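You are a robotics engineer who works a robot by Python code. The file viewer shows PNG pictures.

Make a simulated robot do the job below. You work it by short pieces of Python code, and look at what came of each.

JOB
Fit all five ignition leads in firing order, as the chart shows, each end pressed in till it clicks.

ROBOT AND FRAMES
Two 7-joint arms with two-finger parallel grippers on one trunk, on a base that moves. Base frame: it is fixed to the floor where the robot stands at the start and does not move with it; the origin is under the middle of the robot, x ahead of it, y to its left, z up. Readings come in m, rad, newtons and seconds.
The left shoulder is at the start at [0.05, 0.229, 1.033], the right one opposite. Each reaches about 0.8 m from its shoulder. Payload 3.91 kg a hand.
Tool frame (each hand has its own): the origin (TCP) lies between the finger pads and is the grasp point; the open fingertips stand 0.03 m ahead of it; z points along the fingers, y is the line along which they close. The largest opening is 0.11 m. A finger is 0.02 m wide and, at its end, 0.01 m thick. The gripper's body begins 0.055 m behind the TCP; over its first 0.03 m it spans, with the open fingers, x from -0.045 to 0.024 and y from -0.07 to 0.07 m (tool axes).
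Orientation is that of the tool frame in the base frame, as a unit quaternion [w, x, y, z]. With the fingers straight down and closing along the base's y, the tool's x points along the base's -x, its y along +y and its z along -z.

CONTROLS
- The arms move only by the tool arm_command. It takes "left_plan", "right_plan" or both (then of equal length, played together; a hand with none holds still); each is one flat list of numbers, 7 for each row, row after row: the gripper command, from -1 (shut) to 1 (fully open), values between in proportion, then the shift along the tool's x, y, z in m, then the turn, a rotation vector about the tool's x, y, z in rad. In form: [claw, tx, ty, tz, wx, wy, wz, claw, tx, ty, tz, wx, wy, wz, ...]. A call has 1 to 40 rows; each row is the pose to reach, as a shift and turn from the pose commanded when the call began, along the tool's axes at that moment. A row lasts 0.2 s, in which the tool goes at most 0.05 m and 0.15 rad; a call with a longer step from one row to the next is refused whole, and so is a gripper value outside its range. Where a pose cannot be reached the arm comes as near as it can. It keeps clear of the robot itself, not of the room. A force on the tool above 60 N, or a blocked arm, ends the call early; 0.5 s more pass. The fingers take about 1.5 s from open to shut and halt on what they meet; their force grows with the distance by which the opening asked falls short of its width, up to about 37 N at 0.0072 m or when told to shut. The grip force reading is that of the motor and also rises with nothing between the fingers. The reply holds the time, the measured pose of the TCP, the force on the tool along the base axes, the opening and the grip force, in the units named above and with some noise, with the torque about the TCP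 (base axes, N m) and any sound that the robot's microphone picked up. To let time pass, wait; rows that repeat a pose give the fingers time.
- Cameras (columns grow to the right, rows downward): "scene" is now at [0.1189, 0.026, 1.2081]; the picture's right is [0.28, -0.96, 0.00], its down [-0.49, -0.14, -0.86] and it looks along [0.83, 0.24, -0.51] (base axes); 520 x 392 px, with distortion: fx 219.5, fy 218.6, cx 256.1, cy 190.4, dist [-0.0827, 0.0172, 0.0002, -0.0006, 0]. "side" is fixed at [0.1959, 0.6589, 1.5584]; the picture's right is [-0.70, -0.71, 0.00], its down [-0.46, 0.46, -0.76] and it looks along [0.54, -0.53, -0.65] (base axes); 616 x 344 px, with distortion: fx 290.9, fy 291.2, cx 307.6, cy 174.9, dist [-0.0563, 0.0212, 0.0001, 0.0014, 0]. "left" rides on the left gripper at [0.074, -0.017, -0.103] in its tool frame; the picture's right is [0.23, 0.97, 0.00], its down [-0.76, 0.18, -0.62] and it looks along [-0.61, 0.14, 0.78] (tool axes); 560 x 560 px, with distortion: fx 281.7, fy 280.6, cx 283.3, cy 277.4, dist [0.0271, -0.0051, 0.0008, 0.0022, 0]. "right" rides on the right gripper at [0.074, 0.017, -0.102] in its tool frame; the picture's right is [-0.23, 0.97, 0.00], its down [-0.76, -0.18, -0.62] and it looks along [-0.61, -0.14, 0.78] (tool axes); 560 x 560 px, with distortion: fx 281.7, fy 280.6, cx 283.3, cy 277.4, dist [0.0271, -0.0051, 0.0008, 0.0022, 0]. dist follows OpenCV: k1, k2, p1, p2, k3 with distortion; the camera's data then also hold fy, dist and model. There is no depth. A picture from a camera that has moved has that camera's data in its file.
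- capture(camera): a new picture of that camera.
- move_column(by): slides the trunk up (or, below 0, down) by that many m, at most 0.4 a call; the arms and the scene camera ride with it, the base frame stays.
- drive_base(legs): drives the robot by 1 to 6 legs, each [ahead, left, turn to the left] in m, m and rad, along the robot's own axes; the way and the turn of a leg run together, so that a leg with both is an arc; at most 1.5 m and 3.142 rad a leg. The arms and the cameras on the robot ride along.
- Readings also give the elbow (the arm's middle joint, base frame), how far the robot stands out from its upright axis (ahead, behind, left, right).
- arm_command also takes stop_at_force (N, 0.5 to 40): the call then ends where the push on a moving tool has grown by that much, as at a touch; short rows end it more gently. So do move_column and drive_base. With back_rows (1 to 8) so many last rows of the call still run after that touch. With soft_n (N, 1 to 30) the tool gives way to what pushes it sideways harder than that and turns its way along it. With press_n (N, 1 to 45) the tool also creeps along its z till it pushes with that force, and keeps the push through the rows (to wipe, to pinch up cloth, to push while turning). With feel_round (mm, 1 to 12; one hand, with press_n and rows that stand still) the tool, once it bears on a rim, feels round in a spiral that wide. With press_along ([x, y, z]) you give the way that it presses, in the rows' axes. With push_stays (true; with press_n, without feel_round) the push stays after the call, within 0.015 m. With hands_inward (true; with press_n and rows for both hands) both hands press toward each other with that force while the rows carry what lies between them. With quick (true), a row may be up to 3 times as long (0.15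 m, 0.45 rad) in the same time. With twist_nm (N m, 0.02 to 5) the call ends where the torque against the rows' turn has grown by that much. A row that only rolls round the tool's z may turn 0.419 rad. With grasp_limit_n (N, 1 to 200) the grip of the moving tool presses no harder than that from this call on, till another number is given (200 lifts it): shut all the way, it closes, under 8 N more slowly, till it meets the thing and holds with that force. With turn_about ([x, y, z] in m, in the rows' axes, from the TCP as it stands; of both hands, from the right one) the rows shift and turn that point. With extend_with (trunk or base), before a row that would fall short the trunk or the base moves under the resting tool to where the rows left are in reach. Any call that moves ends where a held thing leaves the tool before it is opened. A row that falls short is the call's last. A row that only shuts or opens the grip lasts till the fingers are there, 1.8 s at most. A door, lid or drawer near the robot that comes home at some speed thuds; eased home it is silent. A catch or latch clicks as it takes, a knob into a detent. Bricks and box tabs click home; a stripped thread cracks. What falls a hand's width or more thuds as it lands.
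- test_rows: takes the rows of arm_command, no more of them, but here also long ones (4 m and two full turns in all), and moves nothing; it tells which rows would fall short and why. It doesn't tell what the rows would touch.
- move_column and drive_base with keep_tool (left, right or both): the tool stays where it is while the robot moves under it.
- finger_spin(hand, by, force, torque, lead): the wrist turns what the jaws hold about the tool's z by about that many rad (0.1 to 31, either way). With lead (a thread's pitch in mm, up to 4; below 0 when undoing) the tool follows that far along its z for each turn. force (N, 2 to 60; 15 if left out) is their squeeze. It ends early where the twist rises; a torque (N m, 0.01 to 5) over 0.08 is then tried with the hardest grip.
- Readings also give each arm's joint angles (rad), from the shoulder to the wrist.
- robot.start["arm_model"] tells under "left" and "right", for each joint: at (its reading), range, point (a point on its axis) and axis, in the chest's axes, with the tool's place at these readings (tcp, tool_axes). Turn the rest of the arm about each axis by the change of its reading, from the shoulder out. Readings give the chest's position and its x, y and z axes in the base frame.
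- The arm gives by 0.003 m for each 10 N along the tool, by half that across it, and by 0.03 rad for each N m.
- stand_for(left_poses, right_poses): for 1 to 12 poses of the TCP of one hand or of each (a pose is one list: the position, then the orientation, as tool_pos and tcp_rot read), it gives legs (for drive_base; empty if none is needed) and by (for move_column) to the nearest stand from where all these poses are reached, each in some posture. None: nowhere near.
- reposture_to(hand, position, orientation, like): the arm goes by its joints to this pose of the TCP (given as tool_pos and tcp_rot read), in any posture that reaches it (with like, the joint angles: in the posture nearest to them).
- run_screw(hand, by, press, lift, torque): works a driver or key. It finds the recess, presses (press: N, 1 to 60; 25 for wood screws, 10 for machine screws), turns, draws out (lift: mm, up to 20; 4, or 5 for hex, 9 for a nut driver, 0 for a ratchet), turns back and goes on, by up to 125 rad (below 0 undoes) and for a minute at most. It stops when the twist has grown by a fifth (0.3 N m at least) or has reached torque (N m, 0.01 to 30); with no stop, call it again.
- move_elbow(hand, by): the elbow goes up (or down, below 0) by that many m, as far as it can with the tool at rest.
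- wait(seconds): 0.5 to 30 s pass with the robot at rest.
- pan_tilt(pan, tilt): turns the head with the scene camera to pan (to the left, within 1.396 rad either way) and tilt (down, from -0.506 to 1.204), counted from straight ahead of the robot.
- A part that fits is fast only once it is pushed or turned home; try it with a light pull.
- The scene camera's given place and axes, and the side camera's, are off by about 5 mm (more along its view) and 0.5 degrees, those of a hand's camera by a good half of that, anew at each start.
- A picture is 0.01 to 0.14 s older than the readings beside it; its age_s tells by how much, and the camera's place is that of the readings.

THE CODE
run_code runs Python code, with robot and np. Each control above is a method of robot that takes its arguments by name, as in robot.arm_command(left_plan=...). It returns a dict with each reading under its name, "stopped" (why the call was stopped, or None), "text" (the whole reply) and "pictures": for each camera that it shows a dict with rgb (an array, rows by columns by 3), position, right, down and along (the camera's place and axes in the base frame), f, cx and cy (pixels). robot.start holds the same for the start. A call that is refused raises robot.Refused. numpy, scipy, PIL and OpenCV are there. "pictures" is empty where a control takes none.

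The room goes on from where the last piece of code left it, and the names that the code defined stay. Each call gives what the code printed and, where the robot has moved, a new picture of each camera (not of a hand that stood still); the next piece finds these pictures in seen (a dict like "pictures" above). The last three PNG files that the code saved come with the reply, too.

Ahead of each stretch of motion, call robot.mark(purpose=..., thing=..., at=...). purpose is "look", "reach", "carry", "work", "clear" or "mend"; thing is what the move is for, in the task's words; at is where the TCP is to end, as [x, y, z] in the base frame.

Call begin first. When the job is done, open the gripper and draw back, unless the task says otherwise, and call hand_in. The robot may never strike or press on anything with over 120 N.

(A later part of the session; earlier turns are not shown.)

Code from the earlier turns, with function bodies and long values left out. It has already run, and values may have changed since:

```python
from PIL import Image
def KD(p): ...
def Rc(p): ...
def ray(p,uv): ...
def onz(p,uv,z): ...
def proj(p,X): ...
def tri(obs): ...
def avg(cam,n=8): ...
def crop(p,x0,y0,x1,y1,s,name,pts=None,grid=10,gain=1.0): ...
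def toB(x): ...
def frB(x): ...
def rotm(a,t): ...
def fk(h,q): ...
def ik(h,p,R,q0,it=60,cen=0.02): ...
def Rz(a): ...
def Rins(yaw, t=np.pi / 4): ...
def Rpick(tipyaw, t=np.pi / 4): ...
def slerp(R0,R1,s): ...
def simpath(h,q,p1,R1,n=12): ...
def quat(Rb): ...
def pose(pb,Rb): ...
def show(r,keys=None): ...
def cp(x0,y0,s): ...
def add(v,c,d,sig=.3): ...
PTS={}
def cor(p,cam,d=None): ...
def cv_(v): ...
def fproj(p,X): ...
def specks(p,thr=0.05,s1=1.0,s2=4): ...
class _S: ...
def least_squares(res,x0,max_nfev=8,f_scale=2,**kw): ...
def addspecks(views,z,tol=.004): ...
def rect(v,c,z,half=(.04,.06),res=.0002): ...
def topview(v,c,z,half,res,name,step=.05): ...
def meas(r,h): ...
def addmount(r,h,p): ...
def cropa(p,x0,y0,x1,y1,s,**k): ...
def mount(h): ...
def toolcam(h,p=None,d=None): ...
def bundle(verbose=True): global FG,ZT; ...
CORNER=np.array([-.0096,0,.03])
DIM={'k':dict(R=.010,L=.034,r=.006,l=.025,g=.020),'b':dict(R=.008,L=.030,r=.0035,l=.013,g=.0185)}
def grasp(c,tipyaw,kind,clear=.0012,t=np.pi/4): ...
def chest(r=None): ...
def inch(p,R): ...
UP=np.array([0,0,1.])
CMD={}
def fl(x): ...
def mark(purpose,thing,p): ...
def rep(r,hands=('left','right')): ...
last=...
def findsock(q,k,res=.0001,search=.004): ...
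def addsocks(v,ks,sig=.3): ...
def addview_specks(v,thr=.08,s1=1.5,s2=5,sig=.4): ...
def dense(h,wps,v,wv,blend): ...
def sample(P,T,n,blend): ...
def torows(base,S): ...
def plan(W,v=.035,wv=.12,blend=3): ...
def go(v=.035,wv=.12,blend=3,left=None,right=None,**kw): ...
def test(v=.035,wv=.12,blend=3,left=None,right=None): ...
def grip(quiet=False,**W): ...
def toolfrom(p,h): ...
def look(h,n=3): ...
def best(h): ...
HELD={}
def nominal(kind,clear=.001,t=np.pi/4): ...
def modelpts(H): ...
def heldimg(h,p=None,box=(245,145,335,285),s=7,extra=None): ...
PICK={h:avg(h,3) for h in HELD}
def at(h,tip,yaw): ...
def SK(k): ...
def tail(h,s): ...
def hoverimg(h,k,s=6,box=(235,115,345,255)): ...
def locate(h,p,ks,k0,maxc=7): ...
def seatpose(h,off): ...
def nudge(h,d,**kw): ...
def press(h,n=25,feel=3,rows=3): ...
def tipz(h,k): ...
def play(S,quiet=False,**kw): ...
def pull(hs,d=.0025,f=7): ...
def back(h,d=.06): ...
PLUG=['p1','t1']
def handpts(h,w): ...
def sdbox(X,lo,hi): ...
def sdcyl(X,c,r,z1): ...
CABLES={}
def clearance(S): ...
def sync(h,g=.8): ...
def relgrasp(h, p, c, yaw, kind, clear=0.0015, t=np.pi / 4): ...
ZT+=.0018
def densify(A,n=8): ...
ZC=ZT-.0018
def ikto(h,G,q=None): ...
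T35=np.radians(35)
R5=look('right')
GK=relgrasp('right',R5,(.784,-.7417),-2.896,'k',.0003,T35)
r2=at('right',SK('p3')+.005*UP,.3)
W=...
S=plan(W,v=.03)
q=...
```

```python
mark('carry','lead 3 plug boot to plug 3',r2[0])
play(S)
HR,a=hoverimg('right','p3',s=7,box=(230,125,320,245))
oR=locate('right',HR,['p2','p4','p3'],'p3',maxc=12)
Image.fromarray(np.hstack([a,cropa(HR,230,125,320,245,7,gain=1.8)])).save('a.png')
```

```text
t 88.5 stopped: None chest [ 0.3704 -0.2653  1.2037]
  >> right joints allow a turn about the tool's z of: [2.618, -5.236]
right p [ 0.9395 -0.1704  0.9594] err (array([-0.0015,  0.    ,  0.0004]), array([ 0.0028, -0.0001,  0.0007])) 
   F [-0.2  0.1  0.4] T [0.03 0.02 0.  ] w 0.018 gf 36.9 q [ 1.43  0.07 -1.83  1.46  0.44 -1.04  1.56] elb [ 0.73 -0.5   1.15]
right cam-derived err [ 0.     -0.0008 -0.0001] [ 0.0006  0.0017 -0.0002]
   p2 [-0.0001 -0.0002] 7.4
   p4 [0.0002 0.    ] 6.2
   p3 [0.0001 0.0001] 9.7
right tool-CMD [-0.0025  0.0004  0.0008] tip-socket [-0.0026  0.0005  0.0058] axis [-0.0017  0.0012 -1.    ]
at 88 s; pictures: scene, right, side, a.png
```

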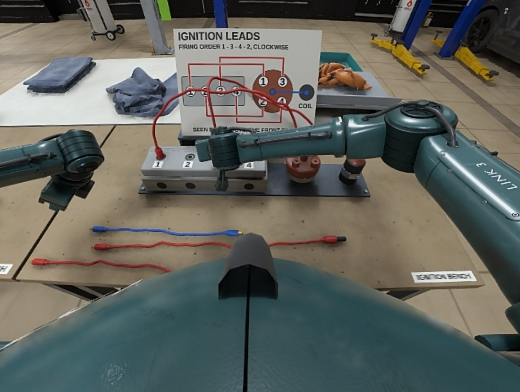

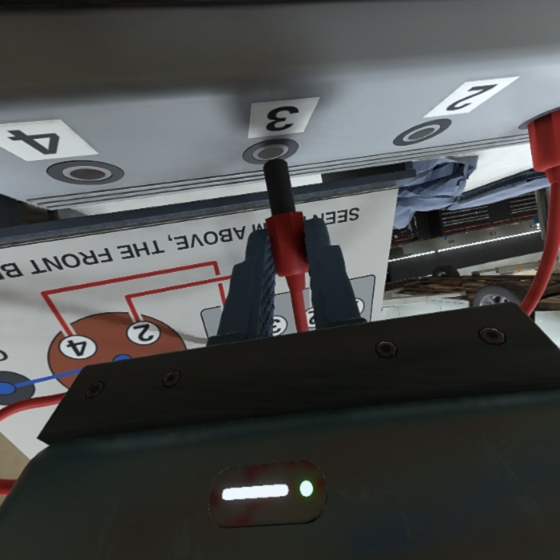

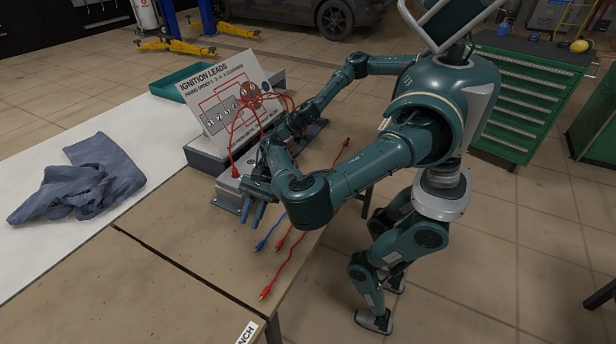

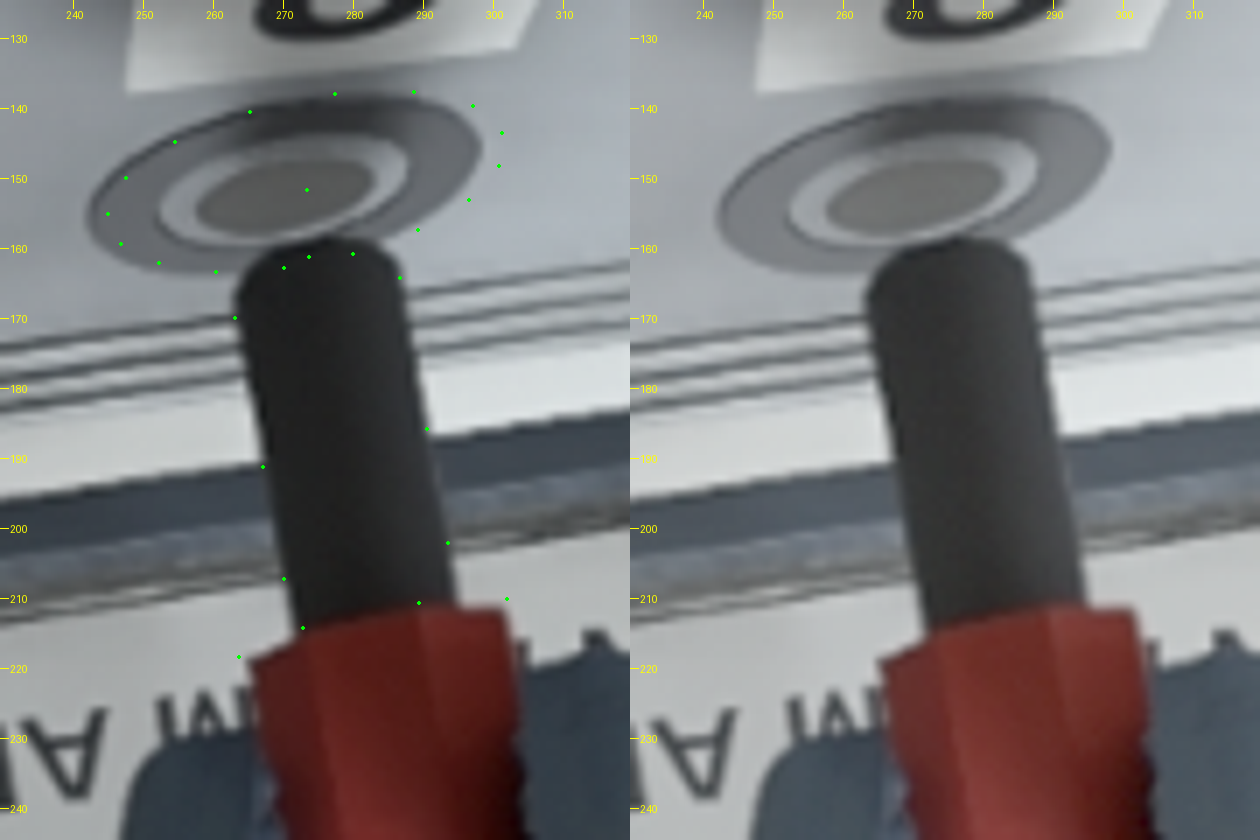

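```python
def fit(h,k,d,name,n=None):
    kind=HELD[h]['kind']
    mark('work',name+' pressed home',CMD[h][0]+np.array(d)-(DIM[kind]['l']+.003)*UP)
    nudge(h,d,quiet=True)
    press(h,n or (25 if kind=='k' else 22));tipz(h,k)
    ok='heard' in last['text'] and ('snap' in last['text'] or 'click' in last['text'])
    if ok:
        mark('work','light pull on '+name,CMD[h][0]+.004*UP)
        pull([h],d=.004,f=11);tipz(h,k);PLUG.append(k)
    p,a=hoverimg(h,k,s=7,box=(240,150,330,260));Image.fromarray(np.hstack([a,cropa(p,240,150,330,260,7,gain=1.8)])).save('a.png')
    return ok
fit('right','p3',[.0018,-.0006,-.003],'lead 3 boot on plug 3')
```

```text
t 93.7 stopped: stopped in row 3 (right hand): it sank and bears again, or is held from two sides; the commanded pose is now the measured one chest [ 0.37   -0.2657  1.2029]
  >> right joints allow a turn about the tool's z of: [2.443, -5.236]
  >> the right tool went since the first touch: [-0.0014, -0.001, -0.0265]
  >> heard: snap
  >> stopped in row 3 (right hand): it sank and bears again, or is held from two sides; the commanded pose is now the measured one
right p [ 0.9396 -0.1694  0.9245] err (array([-0.0032,  0.0016, -0.0315]), array([ 0.0055, -0.0342, -0.0043])) 
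   F [-1.1 -0.4  2.6] T [-0.    0.13  0.05] w 0.018 gf 36.8 q [ 1.33  0.06 -1.84  1.4   0.3  -1.02  1.6 ] elb [ 0.72 -0.49  1.13]
tip - socket [ 0.0009  0.0001 -0.0286]
t 94.4 stopped: None chest [ 0.3703 -0.2656  1.2032]
  >> right joints allow a turn about the tool's z of: [2.443, -5.236]
right p [ 0.9397 -0.1693  0.9246] err (array([-0.0002,  0.0012, -0.004 ]), array([-0.0019,  0.0007, -0.0017])) 
   F [-3.8 -0.1 -1.1] T [-0.02  0.13 -0.01] w 0.018 gf 37.3 q [ 1.33  0.06 -1.84  1.4   0.3  -1.02  1.6 ] elb [ 0.72 -0.49  1.13]
tip - socket [ 0.0013  0.0001 -0.0287]
right cam-derived err [ 0.001  -0.0012 -0.0041] [0.0002 0.0018 0.0005]
at 94 s; pictures: scene, right, side, a.png
```

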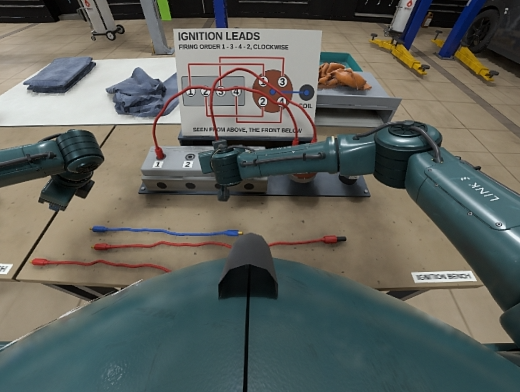

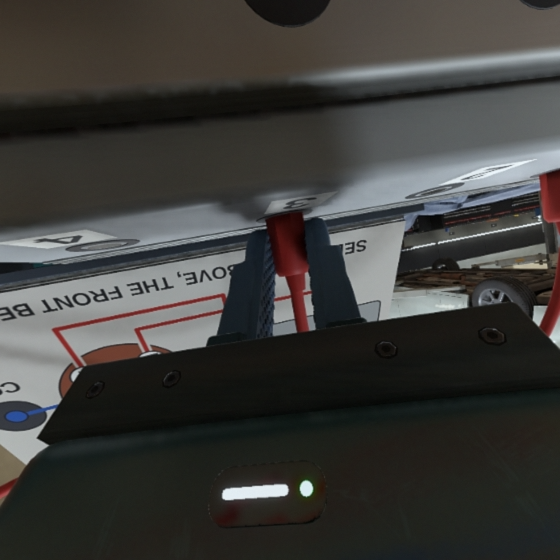

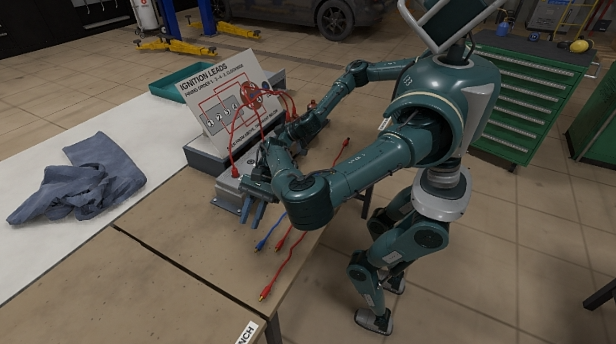

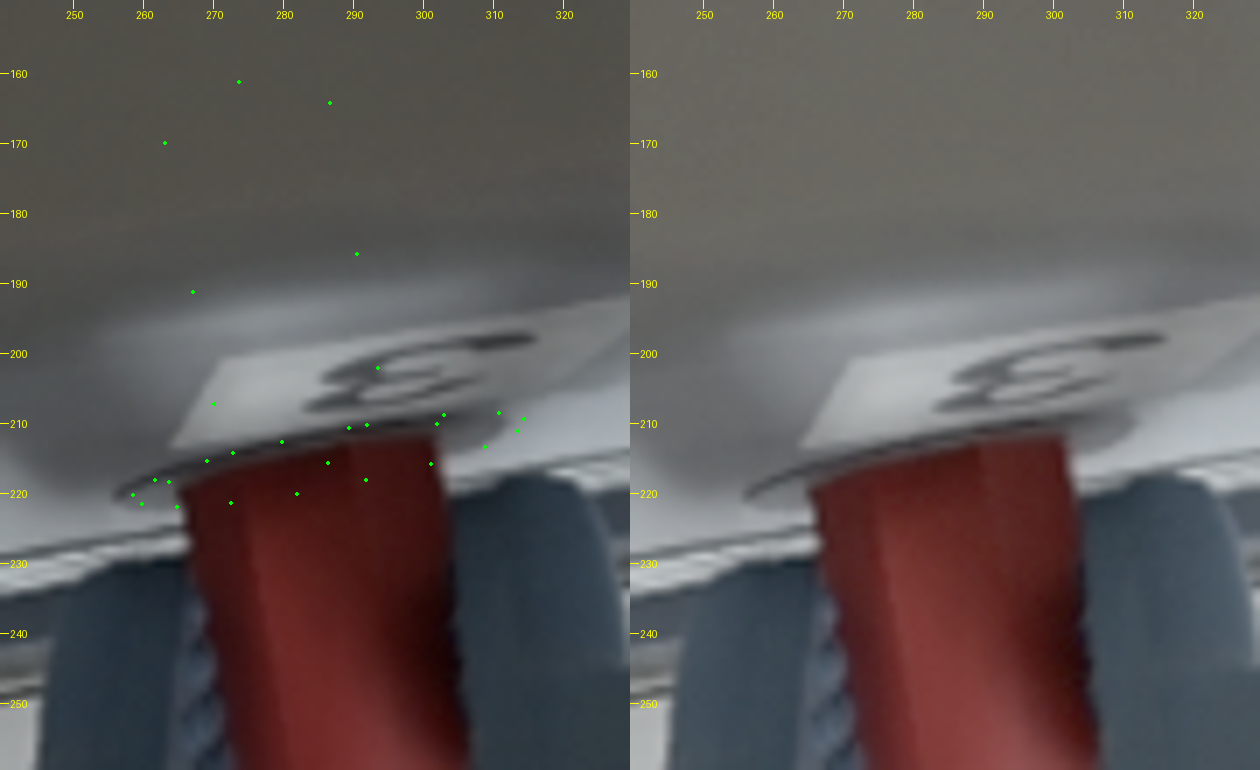

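```python
pull(['right'],d=.0025,f=6)
T30=np.radians(30)
topview('L1',(.76,-.02),ZC+.008,(.03,.23),.0003,'a.png',.01)
GCl=grasp((.764,.165),np.pi/2,'b',.0006,T30);GCr=grasp((.758,-.21),-np.pi/2-.03,'b',.0006,T30)
HELD['x']=nominal('b',.0003,T30)
for h,G,k,y in (('left',GCl,'tc',-.1),('left',GCl,'tc',-.25),('right',GCr,'coil',.35)):
    q=ikto(h,G);ikto(h,(G[0]+.1*UP,G[1]),q);ikto(h,at('x',SK(k),y),q);ikto(h,at('x',SK(k)+.06*UP,y),q)
```

```text
t 95.7 stopped: stopped in row 3 (right hand): the force on the tool changed by as much as was asked; the commanded pose now lies on the row's line, as far along as the tool got chest [ 0.3705 -0.2656  1.2033]
  >> right joints allow a turn about the tool's z of: [2.443, -5.236]
  >> stopped in row 3 (right hand): the force on the tool changed by as much as was asked; the commanded pose now lies on the row's line, as far along as the tool got
right p [ 0.9399 -0.1692  0.9247] err (array([-0.    ,  0.0013, -0.0064]), array([-0.0046,  0.0069, -0.0006])) 
   F [-3.1 -0.8 -2.3] T [-0.02  0.18 -0.03] w 0.018 gf 36.4 q [ 1.33  0.06 -1.84  1.4   0.3  -1.02  1.59] elb [ 0.72 -0.49  1.13]
right CMD now [ 0.9399 -0.1705  0.9286] meas [ 0.9403 -0.17    0.9243]
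left [ 1.01  1.11 -1.55  1.79  0.83 -1.54 -0.74] 0.0 0.0 elb [0.55 0.23 1.12] 0.0
left [ 1.32  1.22 -1.63  1.96  1.   -1.7  -0.78] 0.0 0.0 elb [0.54 0.25 1.17] 0.0
left [ 1.02 -0.17 -1.38  1.22 -0.04 -1.3   1.34] 0.0001 0.0 elb [ 0.68 -0.11  1.05] 0.0
left [ 1.21 -0.15 -1.43  1.3   0.15 -1.39  1.37] 0.0001 0.0 elb [ 0.71 -0.1   1.1 ] 0.0
left [ 1.01  1.11 -1.55  1.79  0.83 -1.54 -0.74] 0.0 0.0 elb [0.55 0.23 1.12] 0.0
left [ 1.32  1.22 -1.63  1.96  1.   -1.7  -0.78] 0.0 0.0 elb [0.54 0.25 1.17] 0.0
left [ 1.   -0.09 -1.35  1.31 -0.01 -1.17  1.21] 0.0 0.0 elb [ 0.68 -0.08  1.04] 0.0
left [ 1.17 -0.07 -1.39  1.39  0.17 -1.27  1.24] 0.0 0.0 elb [ 0.71 -0.08  1.09] 0.0
right [ 1.2  -0.32 -1.84  0.98  1.26 -1.77 -0.16] 0.0001 0.001 elb [ 0.69 -0.38  1.09] 0.0
right [ 1.53 -0.29 -1.9   1.18  1.62 -1.79 -0.07] 0.0001 0.001 elb [ 0.71 -0.39  1.18] 0.0
right [ 0.79  1.19 -1.09  1.78  0.77 -0.38  0.56] 0.0 0.0 elb [ 0.52 -0.78  1.12] 0.0
right [ 0.94  1.25 -1.11  1.86  0.94 -0.49  0.48] 0.0 0.0 elb [ 0.52 -0.78  1.14] 0.0
at 96 s; pictures: scene, side, a.png
```

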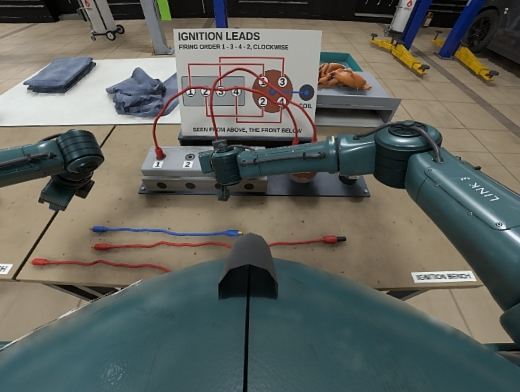

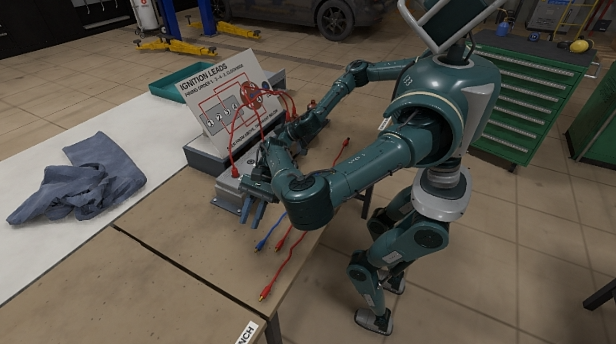

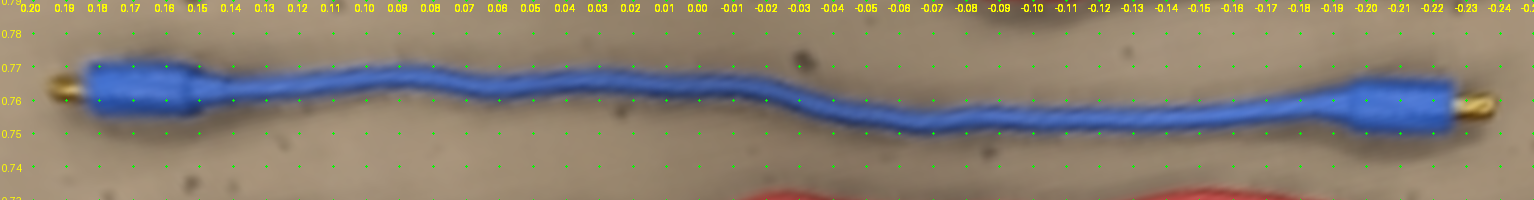

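```python
mark('clear','lead 3 at plug 3',back('right')[0])
grip(right=.030,quiet=True);sync('right')
GCl=grasp((.7635,.166),np.pi/2,'b',.0006,T30);GCr=grasp((.7585,-.2105),-np.pi/2,'b',.0006,T30)
W=dict(left=[(GCl[0]+.03*UP,GCl[1],.028)],right=[back('right',.07),(np.array([.80,-.205,.96]),slerp(CMD['right'][1],GCr[1],.5),.030),(GCr[0]+.07*UP,GCr[1]),(GCr[0]+.03*UP,GCr[1])])
del CABLES['3']
S=plan(W);clearance(S);test(**W)
def handgap(S):
    out=[]
    for a,b in zip(S['left'],S['right']):
        A=handpts('left',a[2]);B=handpts('right',b[2]);XA=a[0]+A[:,:3]@a[1].T;XB=b[0]+B[:,:3]@b[1].T
        out.append((np.linalg.norm(XA[:,None]-XB[None],axis=2)-A[:,3,None]-B[None,:,3]).min())
    print('gap',np.round(out,3))
handgap(S)
```

```text
left 22 {}
right 22 {'block': (0.0107, 0, (0.01, 0.025, 0.03)), 'bootp3': (0.0041, 0, (-0.01, -0.015, 0.025))}
rows 22 every row is in reach
gap [0.151 0.146 0.142 0.141 0.139 0.137 0.135 0.134 0.133 0.133 0.134 0.132 0.13  0.128 0.123 0.109 0.094 0.079 0.066 0.058 0.056 0.056]
at 97 s; pictures: scene, right, side
```

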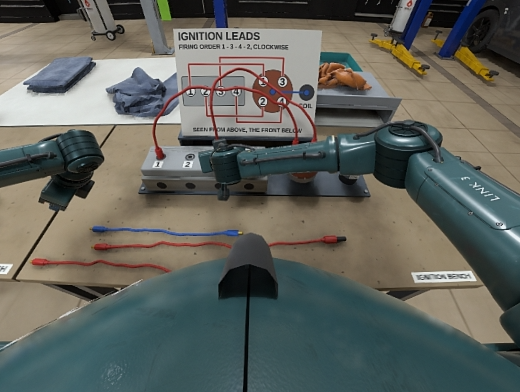

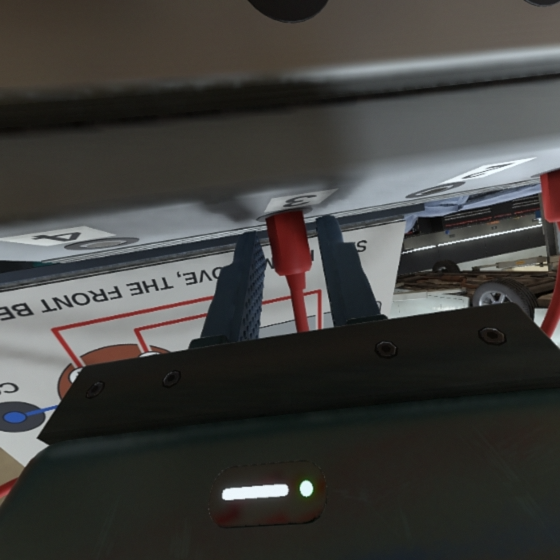

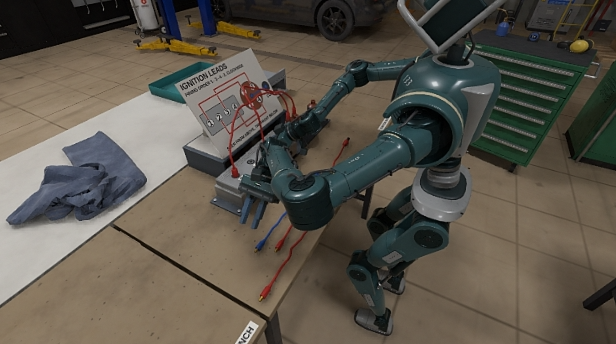

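```python
mark('reach','both ends of the blue coil lead',GCr[0])
play(S);sync('left');sync('right')
L5=look('left');R5=look('right')
Image.fromarray(np.hstack([topview(cor(L5,'left'),(.76,.17),ZT+.008,(.05,.05),.00014,None,.01),topview(cor(R5,'right'),(.76,-.21),ZT+.008,(.05,.05),.00014,None,.01)])).save('a.png')
S2=avg('scene',4);D2=avg('side',4)
Image.fromarray(np.hstack([cropa(S2,140,50,380,200,4),cropa(D2,200,50,350,200,4)])).save('b.png')
```

```text
t 101.9 stopped: None chest [ 0.3705 -0.2657  1.2037]
  >> left joints allow a turn about the tool's z of: [2.269, -3.84]
  >> right joints allow a turn about the tool's z of: [3.142, -2.793]
left p [0.7649 0.1545 0.8617] err (array([ 0.0014, -0.0013,  0.0005]), array([0.0023, 0.001 , 0.0027])) 
   F [ 0.2  1.2 -0.5] T [-0.    0.03  0.03] w 0.0281 gf 0.1 q [ 1.2   1.15 -1.71  1.85  0.91 -1.56 -0.72] elb [0.56 0.24 1.15]
right p [ 0.7583 -0.2027  0.86  ] err (array([-0.0002, -0.0024, -0.0012]), array([-0.0011, -0.0026,  0.0031])) 
   F [ 0.7 -0.1  0.3] T [ 0.    0.   -0.01] w 0.0302 gf 0.1 q [ 1.4  -0.34 -2.02  1.07  1.54 -1.67 -0.12] elb [ 0.7  -0.37  1.15]
left cam-derived err [-0.0007  0.0008  0.0004] [ 0.0023 -0.0003  0.0008]
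right cam-derived err [ 0.0011 -0.0002 -0.0016] [-0.0014 -0.002   0.0009]
at 102 s; pictures: scene, right, left, side, a.png, b.png
```

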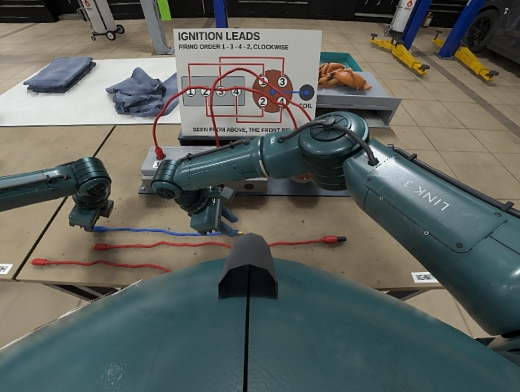

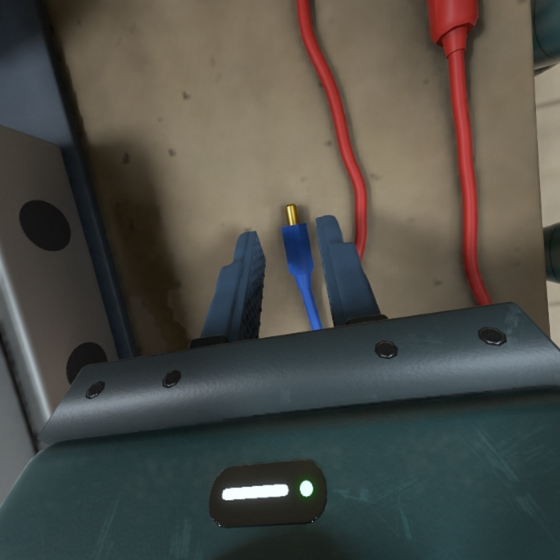

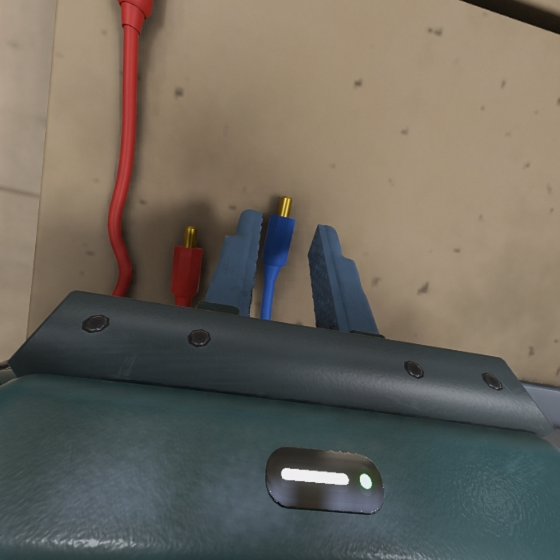

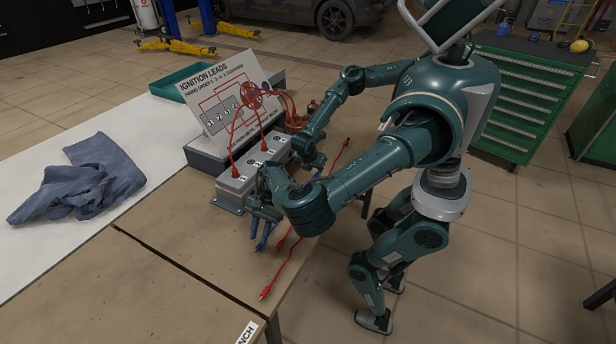

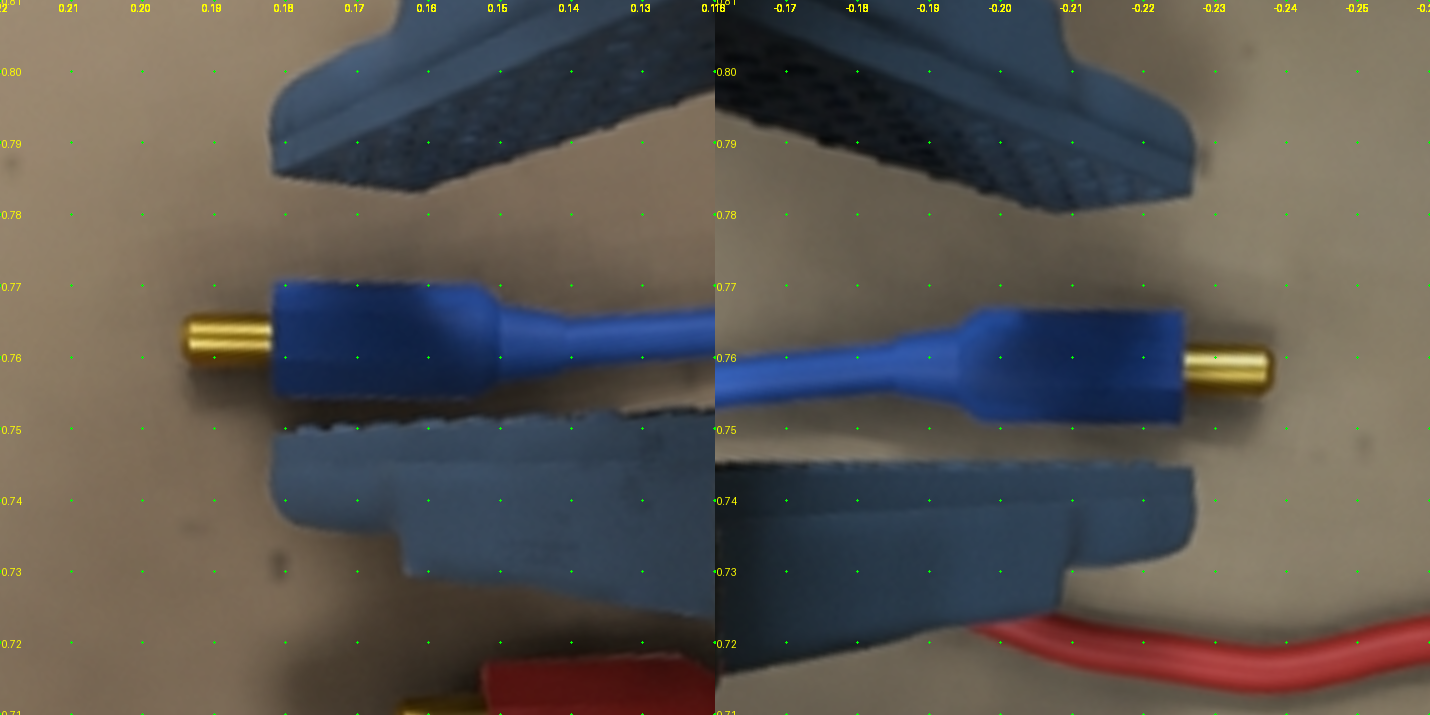

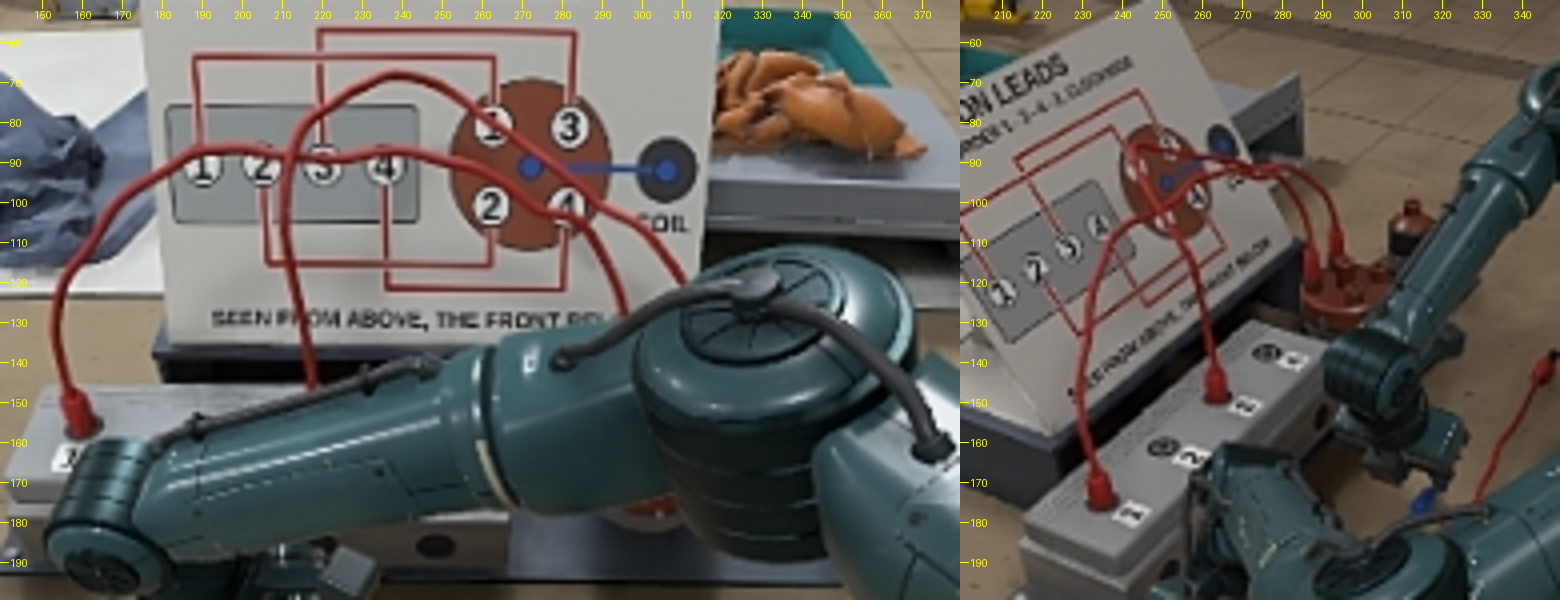

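```python
DIM['b']['g']=.0215
GCl=relgrasp('left',L5,(.7623,.1667),np.pi/2,'b',.0008,T30);GCr=relgrasp('right',R5,(.7587,-.2105),-np.pi/2-.01,'b',.0008,T30)
go(v=.012,blend=2,left=[GCl],right=[GCr],stop_at_force=8)
if not last['stopped']:
    grip(left=0,right=0);ims=[]
    for h in ('left','right'):
        p,R=best(h);cl=(p+R@CORNER)[2]-ZT;print('corner clearance',cl)
        HELD[h]=nominal('b',max(cl,.0003),T30);PICK[h]=avg(h,3)
        ims.append(heldimg(h,PICK[h],box=(250,170,325,290),s=8))
    Image.fromarray(np.hstack(ims)).save('a.png')
```

```text
t 103.6 stopped: None chest [ 0.3704 -0.2657  1.2033]
  >> left joints allow a turn about the tool's z of: [2.443, -3.84]
  >> right joints allow a turn about the tool's z of: [3.142, -2.793]
left p [0.7625 0.1535 0.8316] err (array([-0.0005,  0.0008,  0.0002]), array([0.0023, 0.001 , 0.0027])) 
   F [ 0.5  0.4 -0.7] T [ 0.02 -0.01 -0.02] w 0.0281 gf 0.2 q [ 1.15  1.11 -1.72  1.79  0.87 -1.5  -0.69] elb [0.56 0.23 1.14]
right p [ 0.7581 -0.1965  0.8301] err (array([ 0.0004,  0.0006, -0.0013]), array([-0.0016, -0.0013,  0.0008])) 
   F [-0.2 -0.5  1.6] T [-0.04  0.02  0.02] w 0.0303 gf 0.8 q [ 1.31 -0.37 -2.02  0.97  1.47 -1.66 -0.15] elb [ 0.69 -0.36  1.12]
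t 104.4 stopped: None chest [ 0.3704 -0.2656  1.2032]
  >> left joints allow a turn about the tool's z of: [2.443, -3.84]
  >> right joints allow a turn about the tool's z of: [3.142, -2.793]
left p [0.7624 0.1534 0.8316] err (array([-0.0006,  0.0007,  0.0002]), array([0.0023, 0.001 , 0.0027])) 
   F [-0.2 -0.9  0.6] T [0.01 0.01 0.  ] w 0.0146 gf 37.1 q [ 1.15  1.11 -1.72  1.8   0.87 -1.5  -0.69] elb [0.56 0.23 1.14]
right p [ 0.7579 -0.1964  0.8301] err (array([ 0.0002,  0.0007, -0.0013]), array([-0.0016, -0.0013,  0.0008])) 
   F [0.4 0.8 0.3] T [ 0.01 -0.    0.  ] w 0.0143 gf 36.5 q [ 1.31 -0.37 -2.02  0.97  1.48 -1.66 -0.15] elb [ 0.69 -0.36  1.12]
corner clearance 0.0007870488355535832
corner clearance -0.0005397682940535553
at 104 s; pictures: scene, right, left, side, a.png
```

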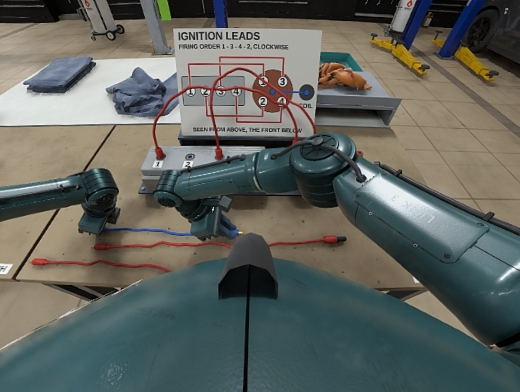

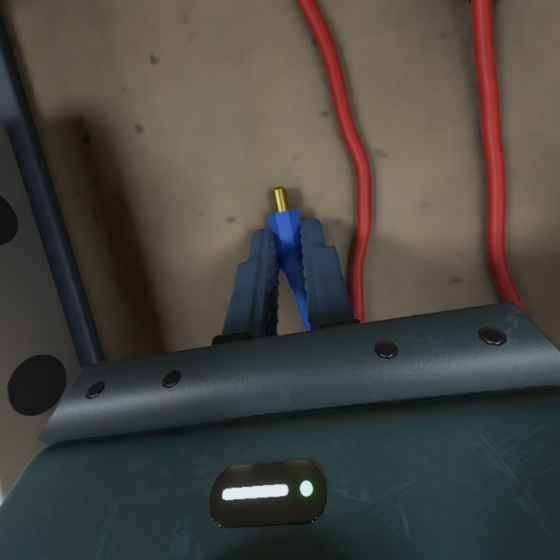

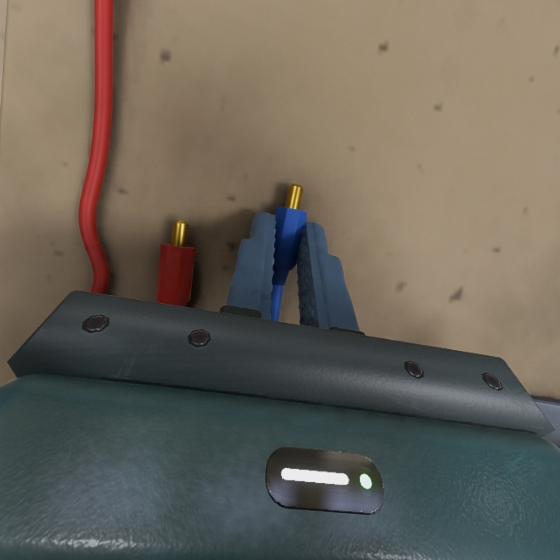

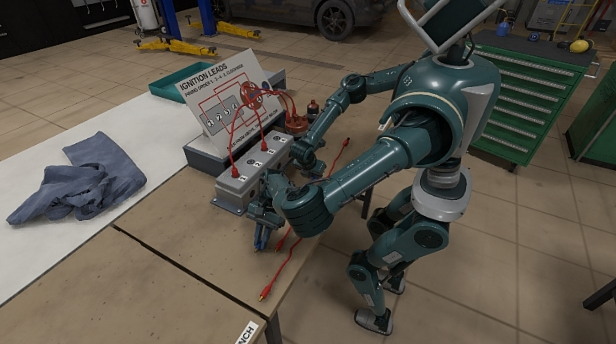

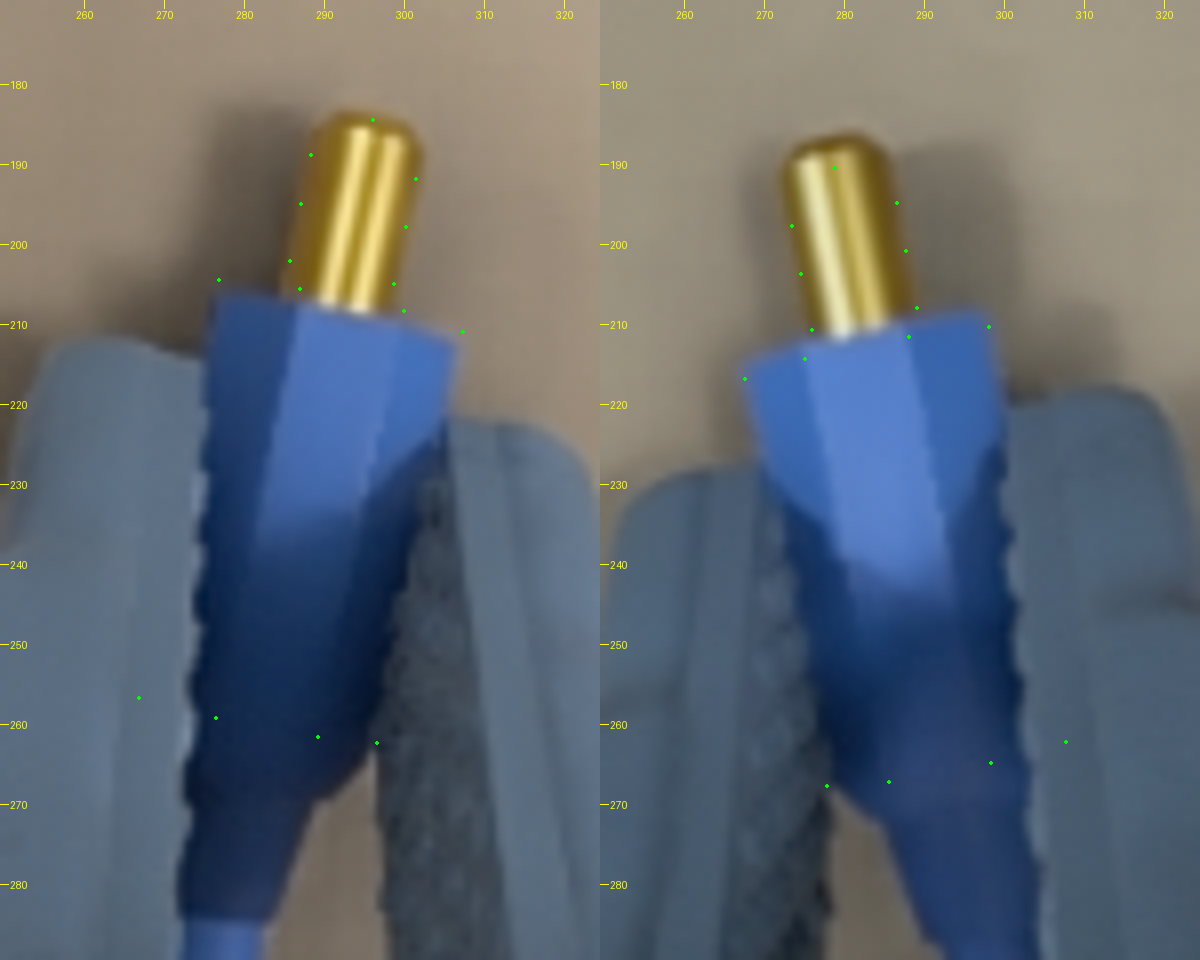

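```python
HELD['left']['tip']=HELD['left']['tip']-.0009*HELD['left']['a']+[0,-.0002,0];HELD['right']['tip']=HELD['right']['tip']+.0011*HELD['right']['a']+[0,.0002,0]
def plan2(W,v=.035,wv=.12,blend=3):
    D={h:dense(h,w,v,wv,blend) for h,w in W.items()}
    T=np.r_[0,np.cumsum(np.max([np.diff(d[1]) for d in D.values()],0))];n=int(np.ceil(T[-1]))+blend
    return {h:sample(D[h][0],T,n,blend) for h in D}
l2=at('left',SK('tc')+.005*UP,-.15);r2=at('right',SK('coil')+.005*UP,.25)
W={}
for h,G,e,sg in (('left',GCl,l2,1),('right',GCr,r2,-1)):
    W[h]=[(G[0]+[0,-sg*.003,.05],None),(np.array([.775,-.13+sg*.155,.96]),slerp(G[1],e[1],.42)),(np.array([.85,-.43+sg*.105,1.0]),slerp(G[1],e[1],.92)),(e[0]+.025*UP,e[1]),e]
S=plan2(W,v=.03);clearance(S);handgap(S)
print(np.round([np.linalg.norm(tail('left',a)-tail('right',b)) for a,b in zip(S['left'],S['right'])],3))
def testS(S): print(robot.test_rows(**{h+'_plan':torows(CMD[h],s) for h,s in S.items()})['text'])
testS(S)
clearance({'left':[(l2[0]-.0172*UP,l2[1],.024)],'right':[(r2[0]-.0172*UP,r2[1],.024)]})
```

```text
left 29 {'table': (0.0055, 0, (-0.01, 0.008, 0.03)), 'boott1': (0.0155, 28, (-0.01, 0.018, 0.03)), 'boott3': (0.0193, 28, (-0.01, -0.018, 0.03)), 'cab1': (0.0179, 28, (-0.01, 0.018, 0.03))}
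right 29 {'table': (0.0055, 0, (-0.01, -0.018, 0.03))}
gap [0.049 0.048 0.051 0.062 0.08  0.101 0.121 0.142 0.159 0.159 0.158 0.154 0.147 0.141 0.134 0.128 0.122 0.117 0.112 0.107 0.102 0.096 0.09  0.083
 0.075 0.068 0.064 0.062 0.062]
[0.326 0.324 0.32  0.314 0.306 0.299 0.292 0.286 0.28  0.275 0.268 0.261 0.253 0.246 0.239 0.233 0.226 0.22  0.214 0.208 0.203 0.197 0.19  0.182
 0.174 0.167 0.162 0.16  0.16 ]
every row is in reach
left 1 {'t4': (0.0188, 0, (0.01, -0.022, 0.03)), 'tc': (0.0031, 0, (0.01, -0.012, 0.03)), 'boott1': (0.0093, 0, (-0.01, 0.022, 0.03)), 'boott3': (0.015, 0, (-0.01, -0.022, 0.03)), 'cab1': (0.0162, 0, (-0.01, 0.022, 0.03))}
right 1 {'coil': (0.0071, 0, (0.01, 0.012, 0.03))}
at 104 s; pictures: scene, side
```

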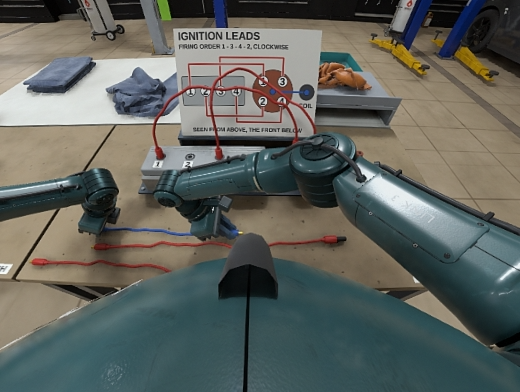

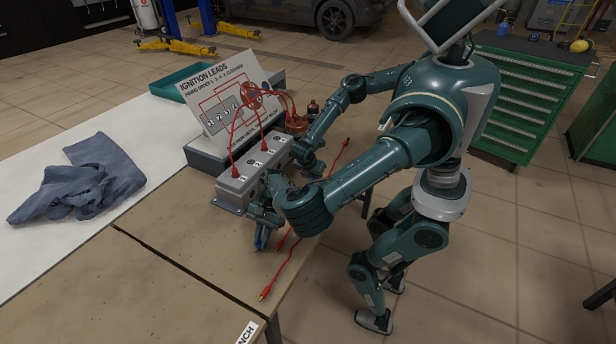

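```python
mark('carry','blue coil lead to the cap centre and the coil',l2[0])
play(S)
HL,a=hoverimg('left','tc',s=7,box=(245,145,335,255));HR,b=hoverimg('right','coil',s=7,box=(235,145,325,255))
Image.fromarray(np.hstack([a,b])).save('a.png')
oL=locate('left',HL,['t2','t4','tc'],'tc',maxc=12);oR=locate('right',HR,['coil','t4'],'coil',maxc=12)
```

```text
t 110.9 stopped: None chest [ 0.3715 -0.2667  1.2031]
  >> left joints allow a turn about the tool's z of: [5.061, -2.094]
  >> right joints allow a turn about the tool's z of: [4.014, -5.061]
left p [ 0.9345 -0.4091  0.968 ] err (array([-0.0004,  0.0008,  0.0014]), array([-0.0034, -0.0051,  0.0009])) 
   F [-0.3  0.1 -0.7] T [0.01 0.02 0.02] w 0.0145 gf 37.1 q [ 1.1  -0.12 -1.46  1.28  0.06 -1.27  1.38] elb [ 0.69 -0.09  1.07]
right p [ 0.932  -0.5794  0.9679] err (array([-0.0024,  0.0005, -0.0006]), array([ 0.0028, -0.0091, -0.0013])) 
   F [ 0.1 -0.8  0.3] T [ 0.03  0.01 -0.02] w 0.0143 gf 37.0 q [ 1.3   1.22 -1.7   1.85  0.3  -0.42  1.25] elb [ 0.54 -0.78  1.17]
left cam-derived err [-0.0003  0.0005  0.0004] [-0.0034 -0.0055  0.0005]
right cam-derived err [-0.0011  0.0001 -0.0017] [ 0.0022 -0.0056 -0.0048]
   t2 [-0.001   0.0008] 6.6
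   t4 [ 0.0041 -0.0008] 4.7
   tc [ 0.0004 -0.0014] 4.5
left tool-CMD [ 0.008  -0.0016 -0.0007] tip-socket [ 0.0082 -0.0017  0.0044] axis [ 0.0055 -0.0022 -1.    ]
   coil [-0.0014 -0.0003] 5.9
   t4 [0.0032 0.0045] 0.0
right tool-CMD [ 0.0058  0.001  -0.003 ] tip-socket [0.0061 0.0007 0.0021] axis [ 0.0064 -0.0055 -1.    ]
at 111 s; pictures: scene, right, left, side, a.png
```

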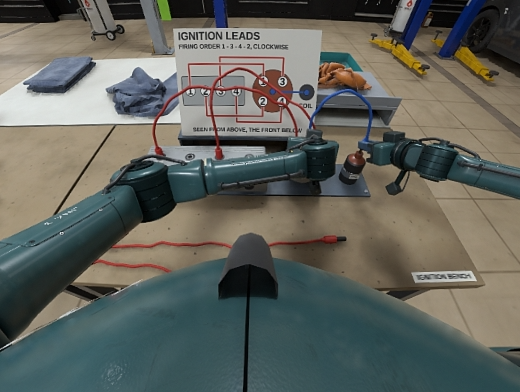

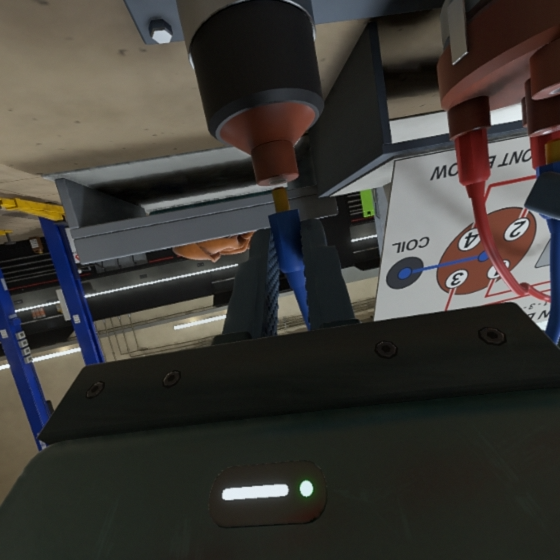

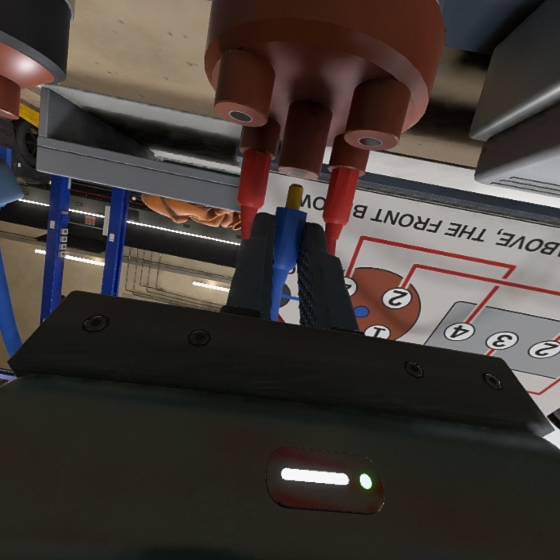

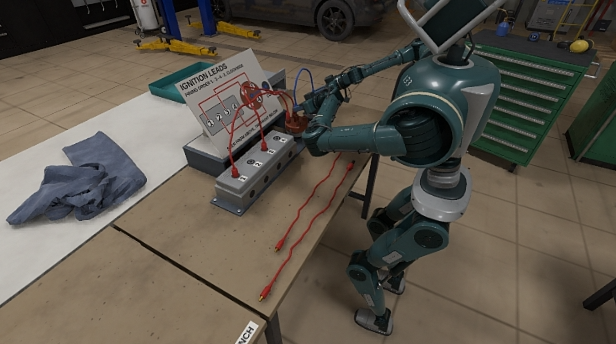

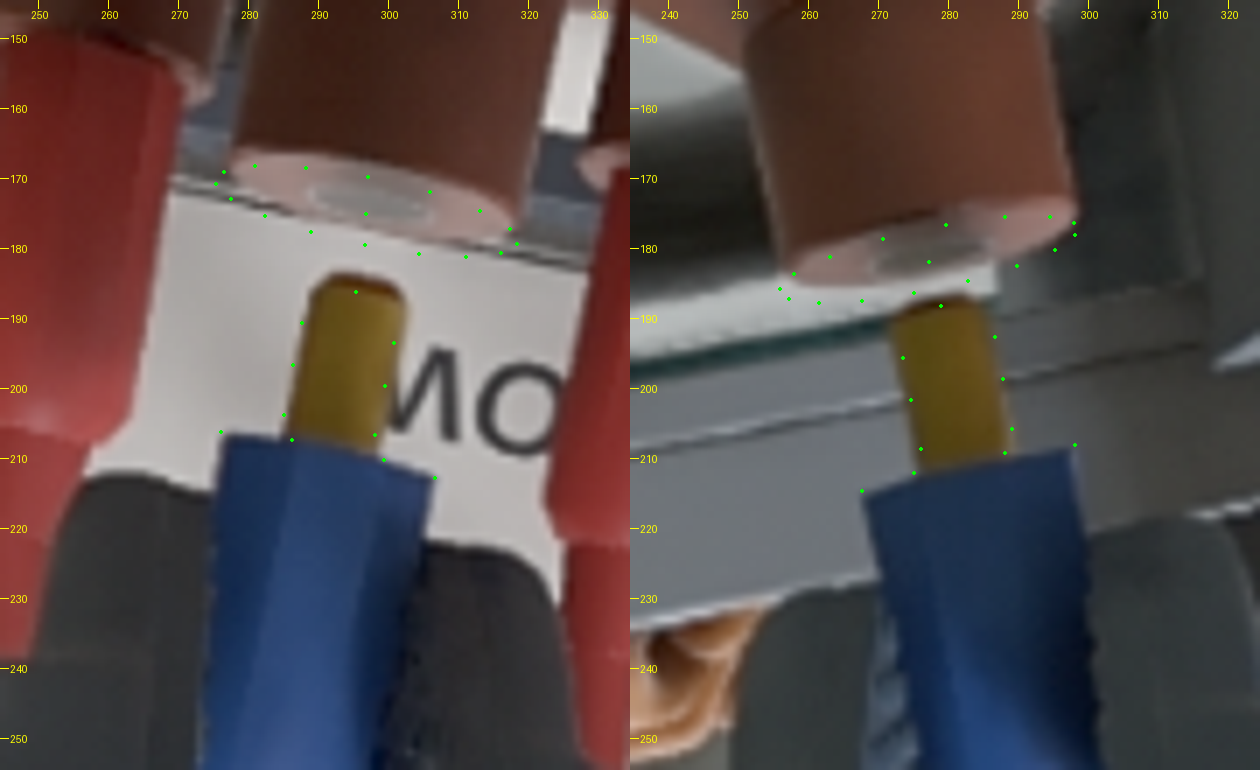

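```python
q=cor(HL,'left')
a=cropa(HL,205,90,405,190,7,pts=fproj(q,np.array([PTS[k] for k in('t2','t4','tc')])),gain=1.3)
Image.fromarray(a).save('a.png')
q=cor(HR,'right');p,R=best('left')
Image.fromarray(cropa(HR,440,70,560,190,7,pts=fproj(q,np.array([PTS['t3'],PTS['tc'],frB(p+R@HELD['left']['tip'])])),gain=1.6)).save('b.png')
tipz('left','tc');tipz('right','coil')
```

```text
tip - socket [-0.0002  0.0005  0.006 ]
tip - socket [-0.0014  0.0003  0.004 ]
at 111 s; pictures: a.png, b.png
```

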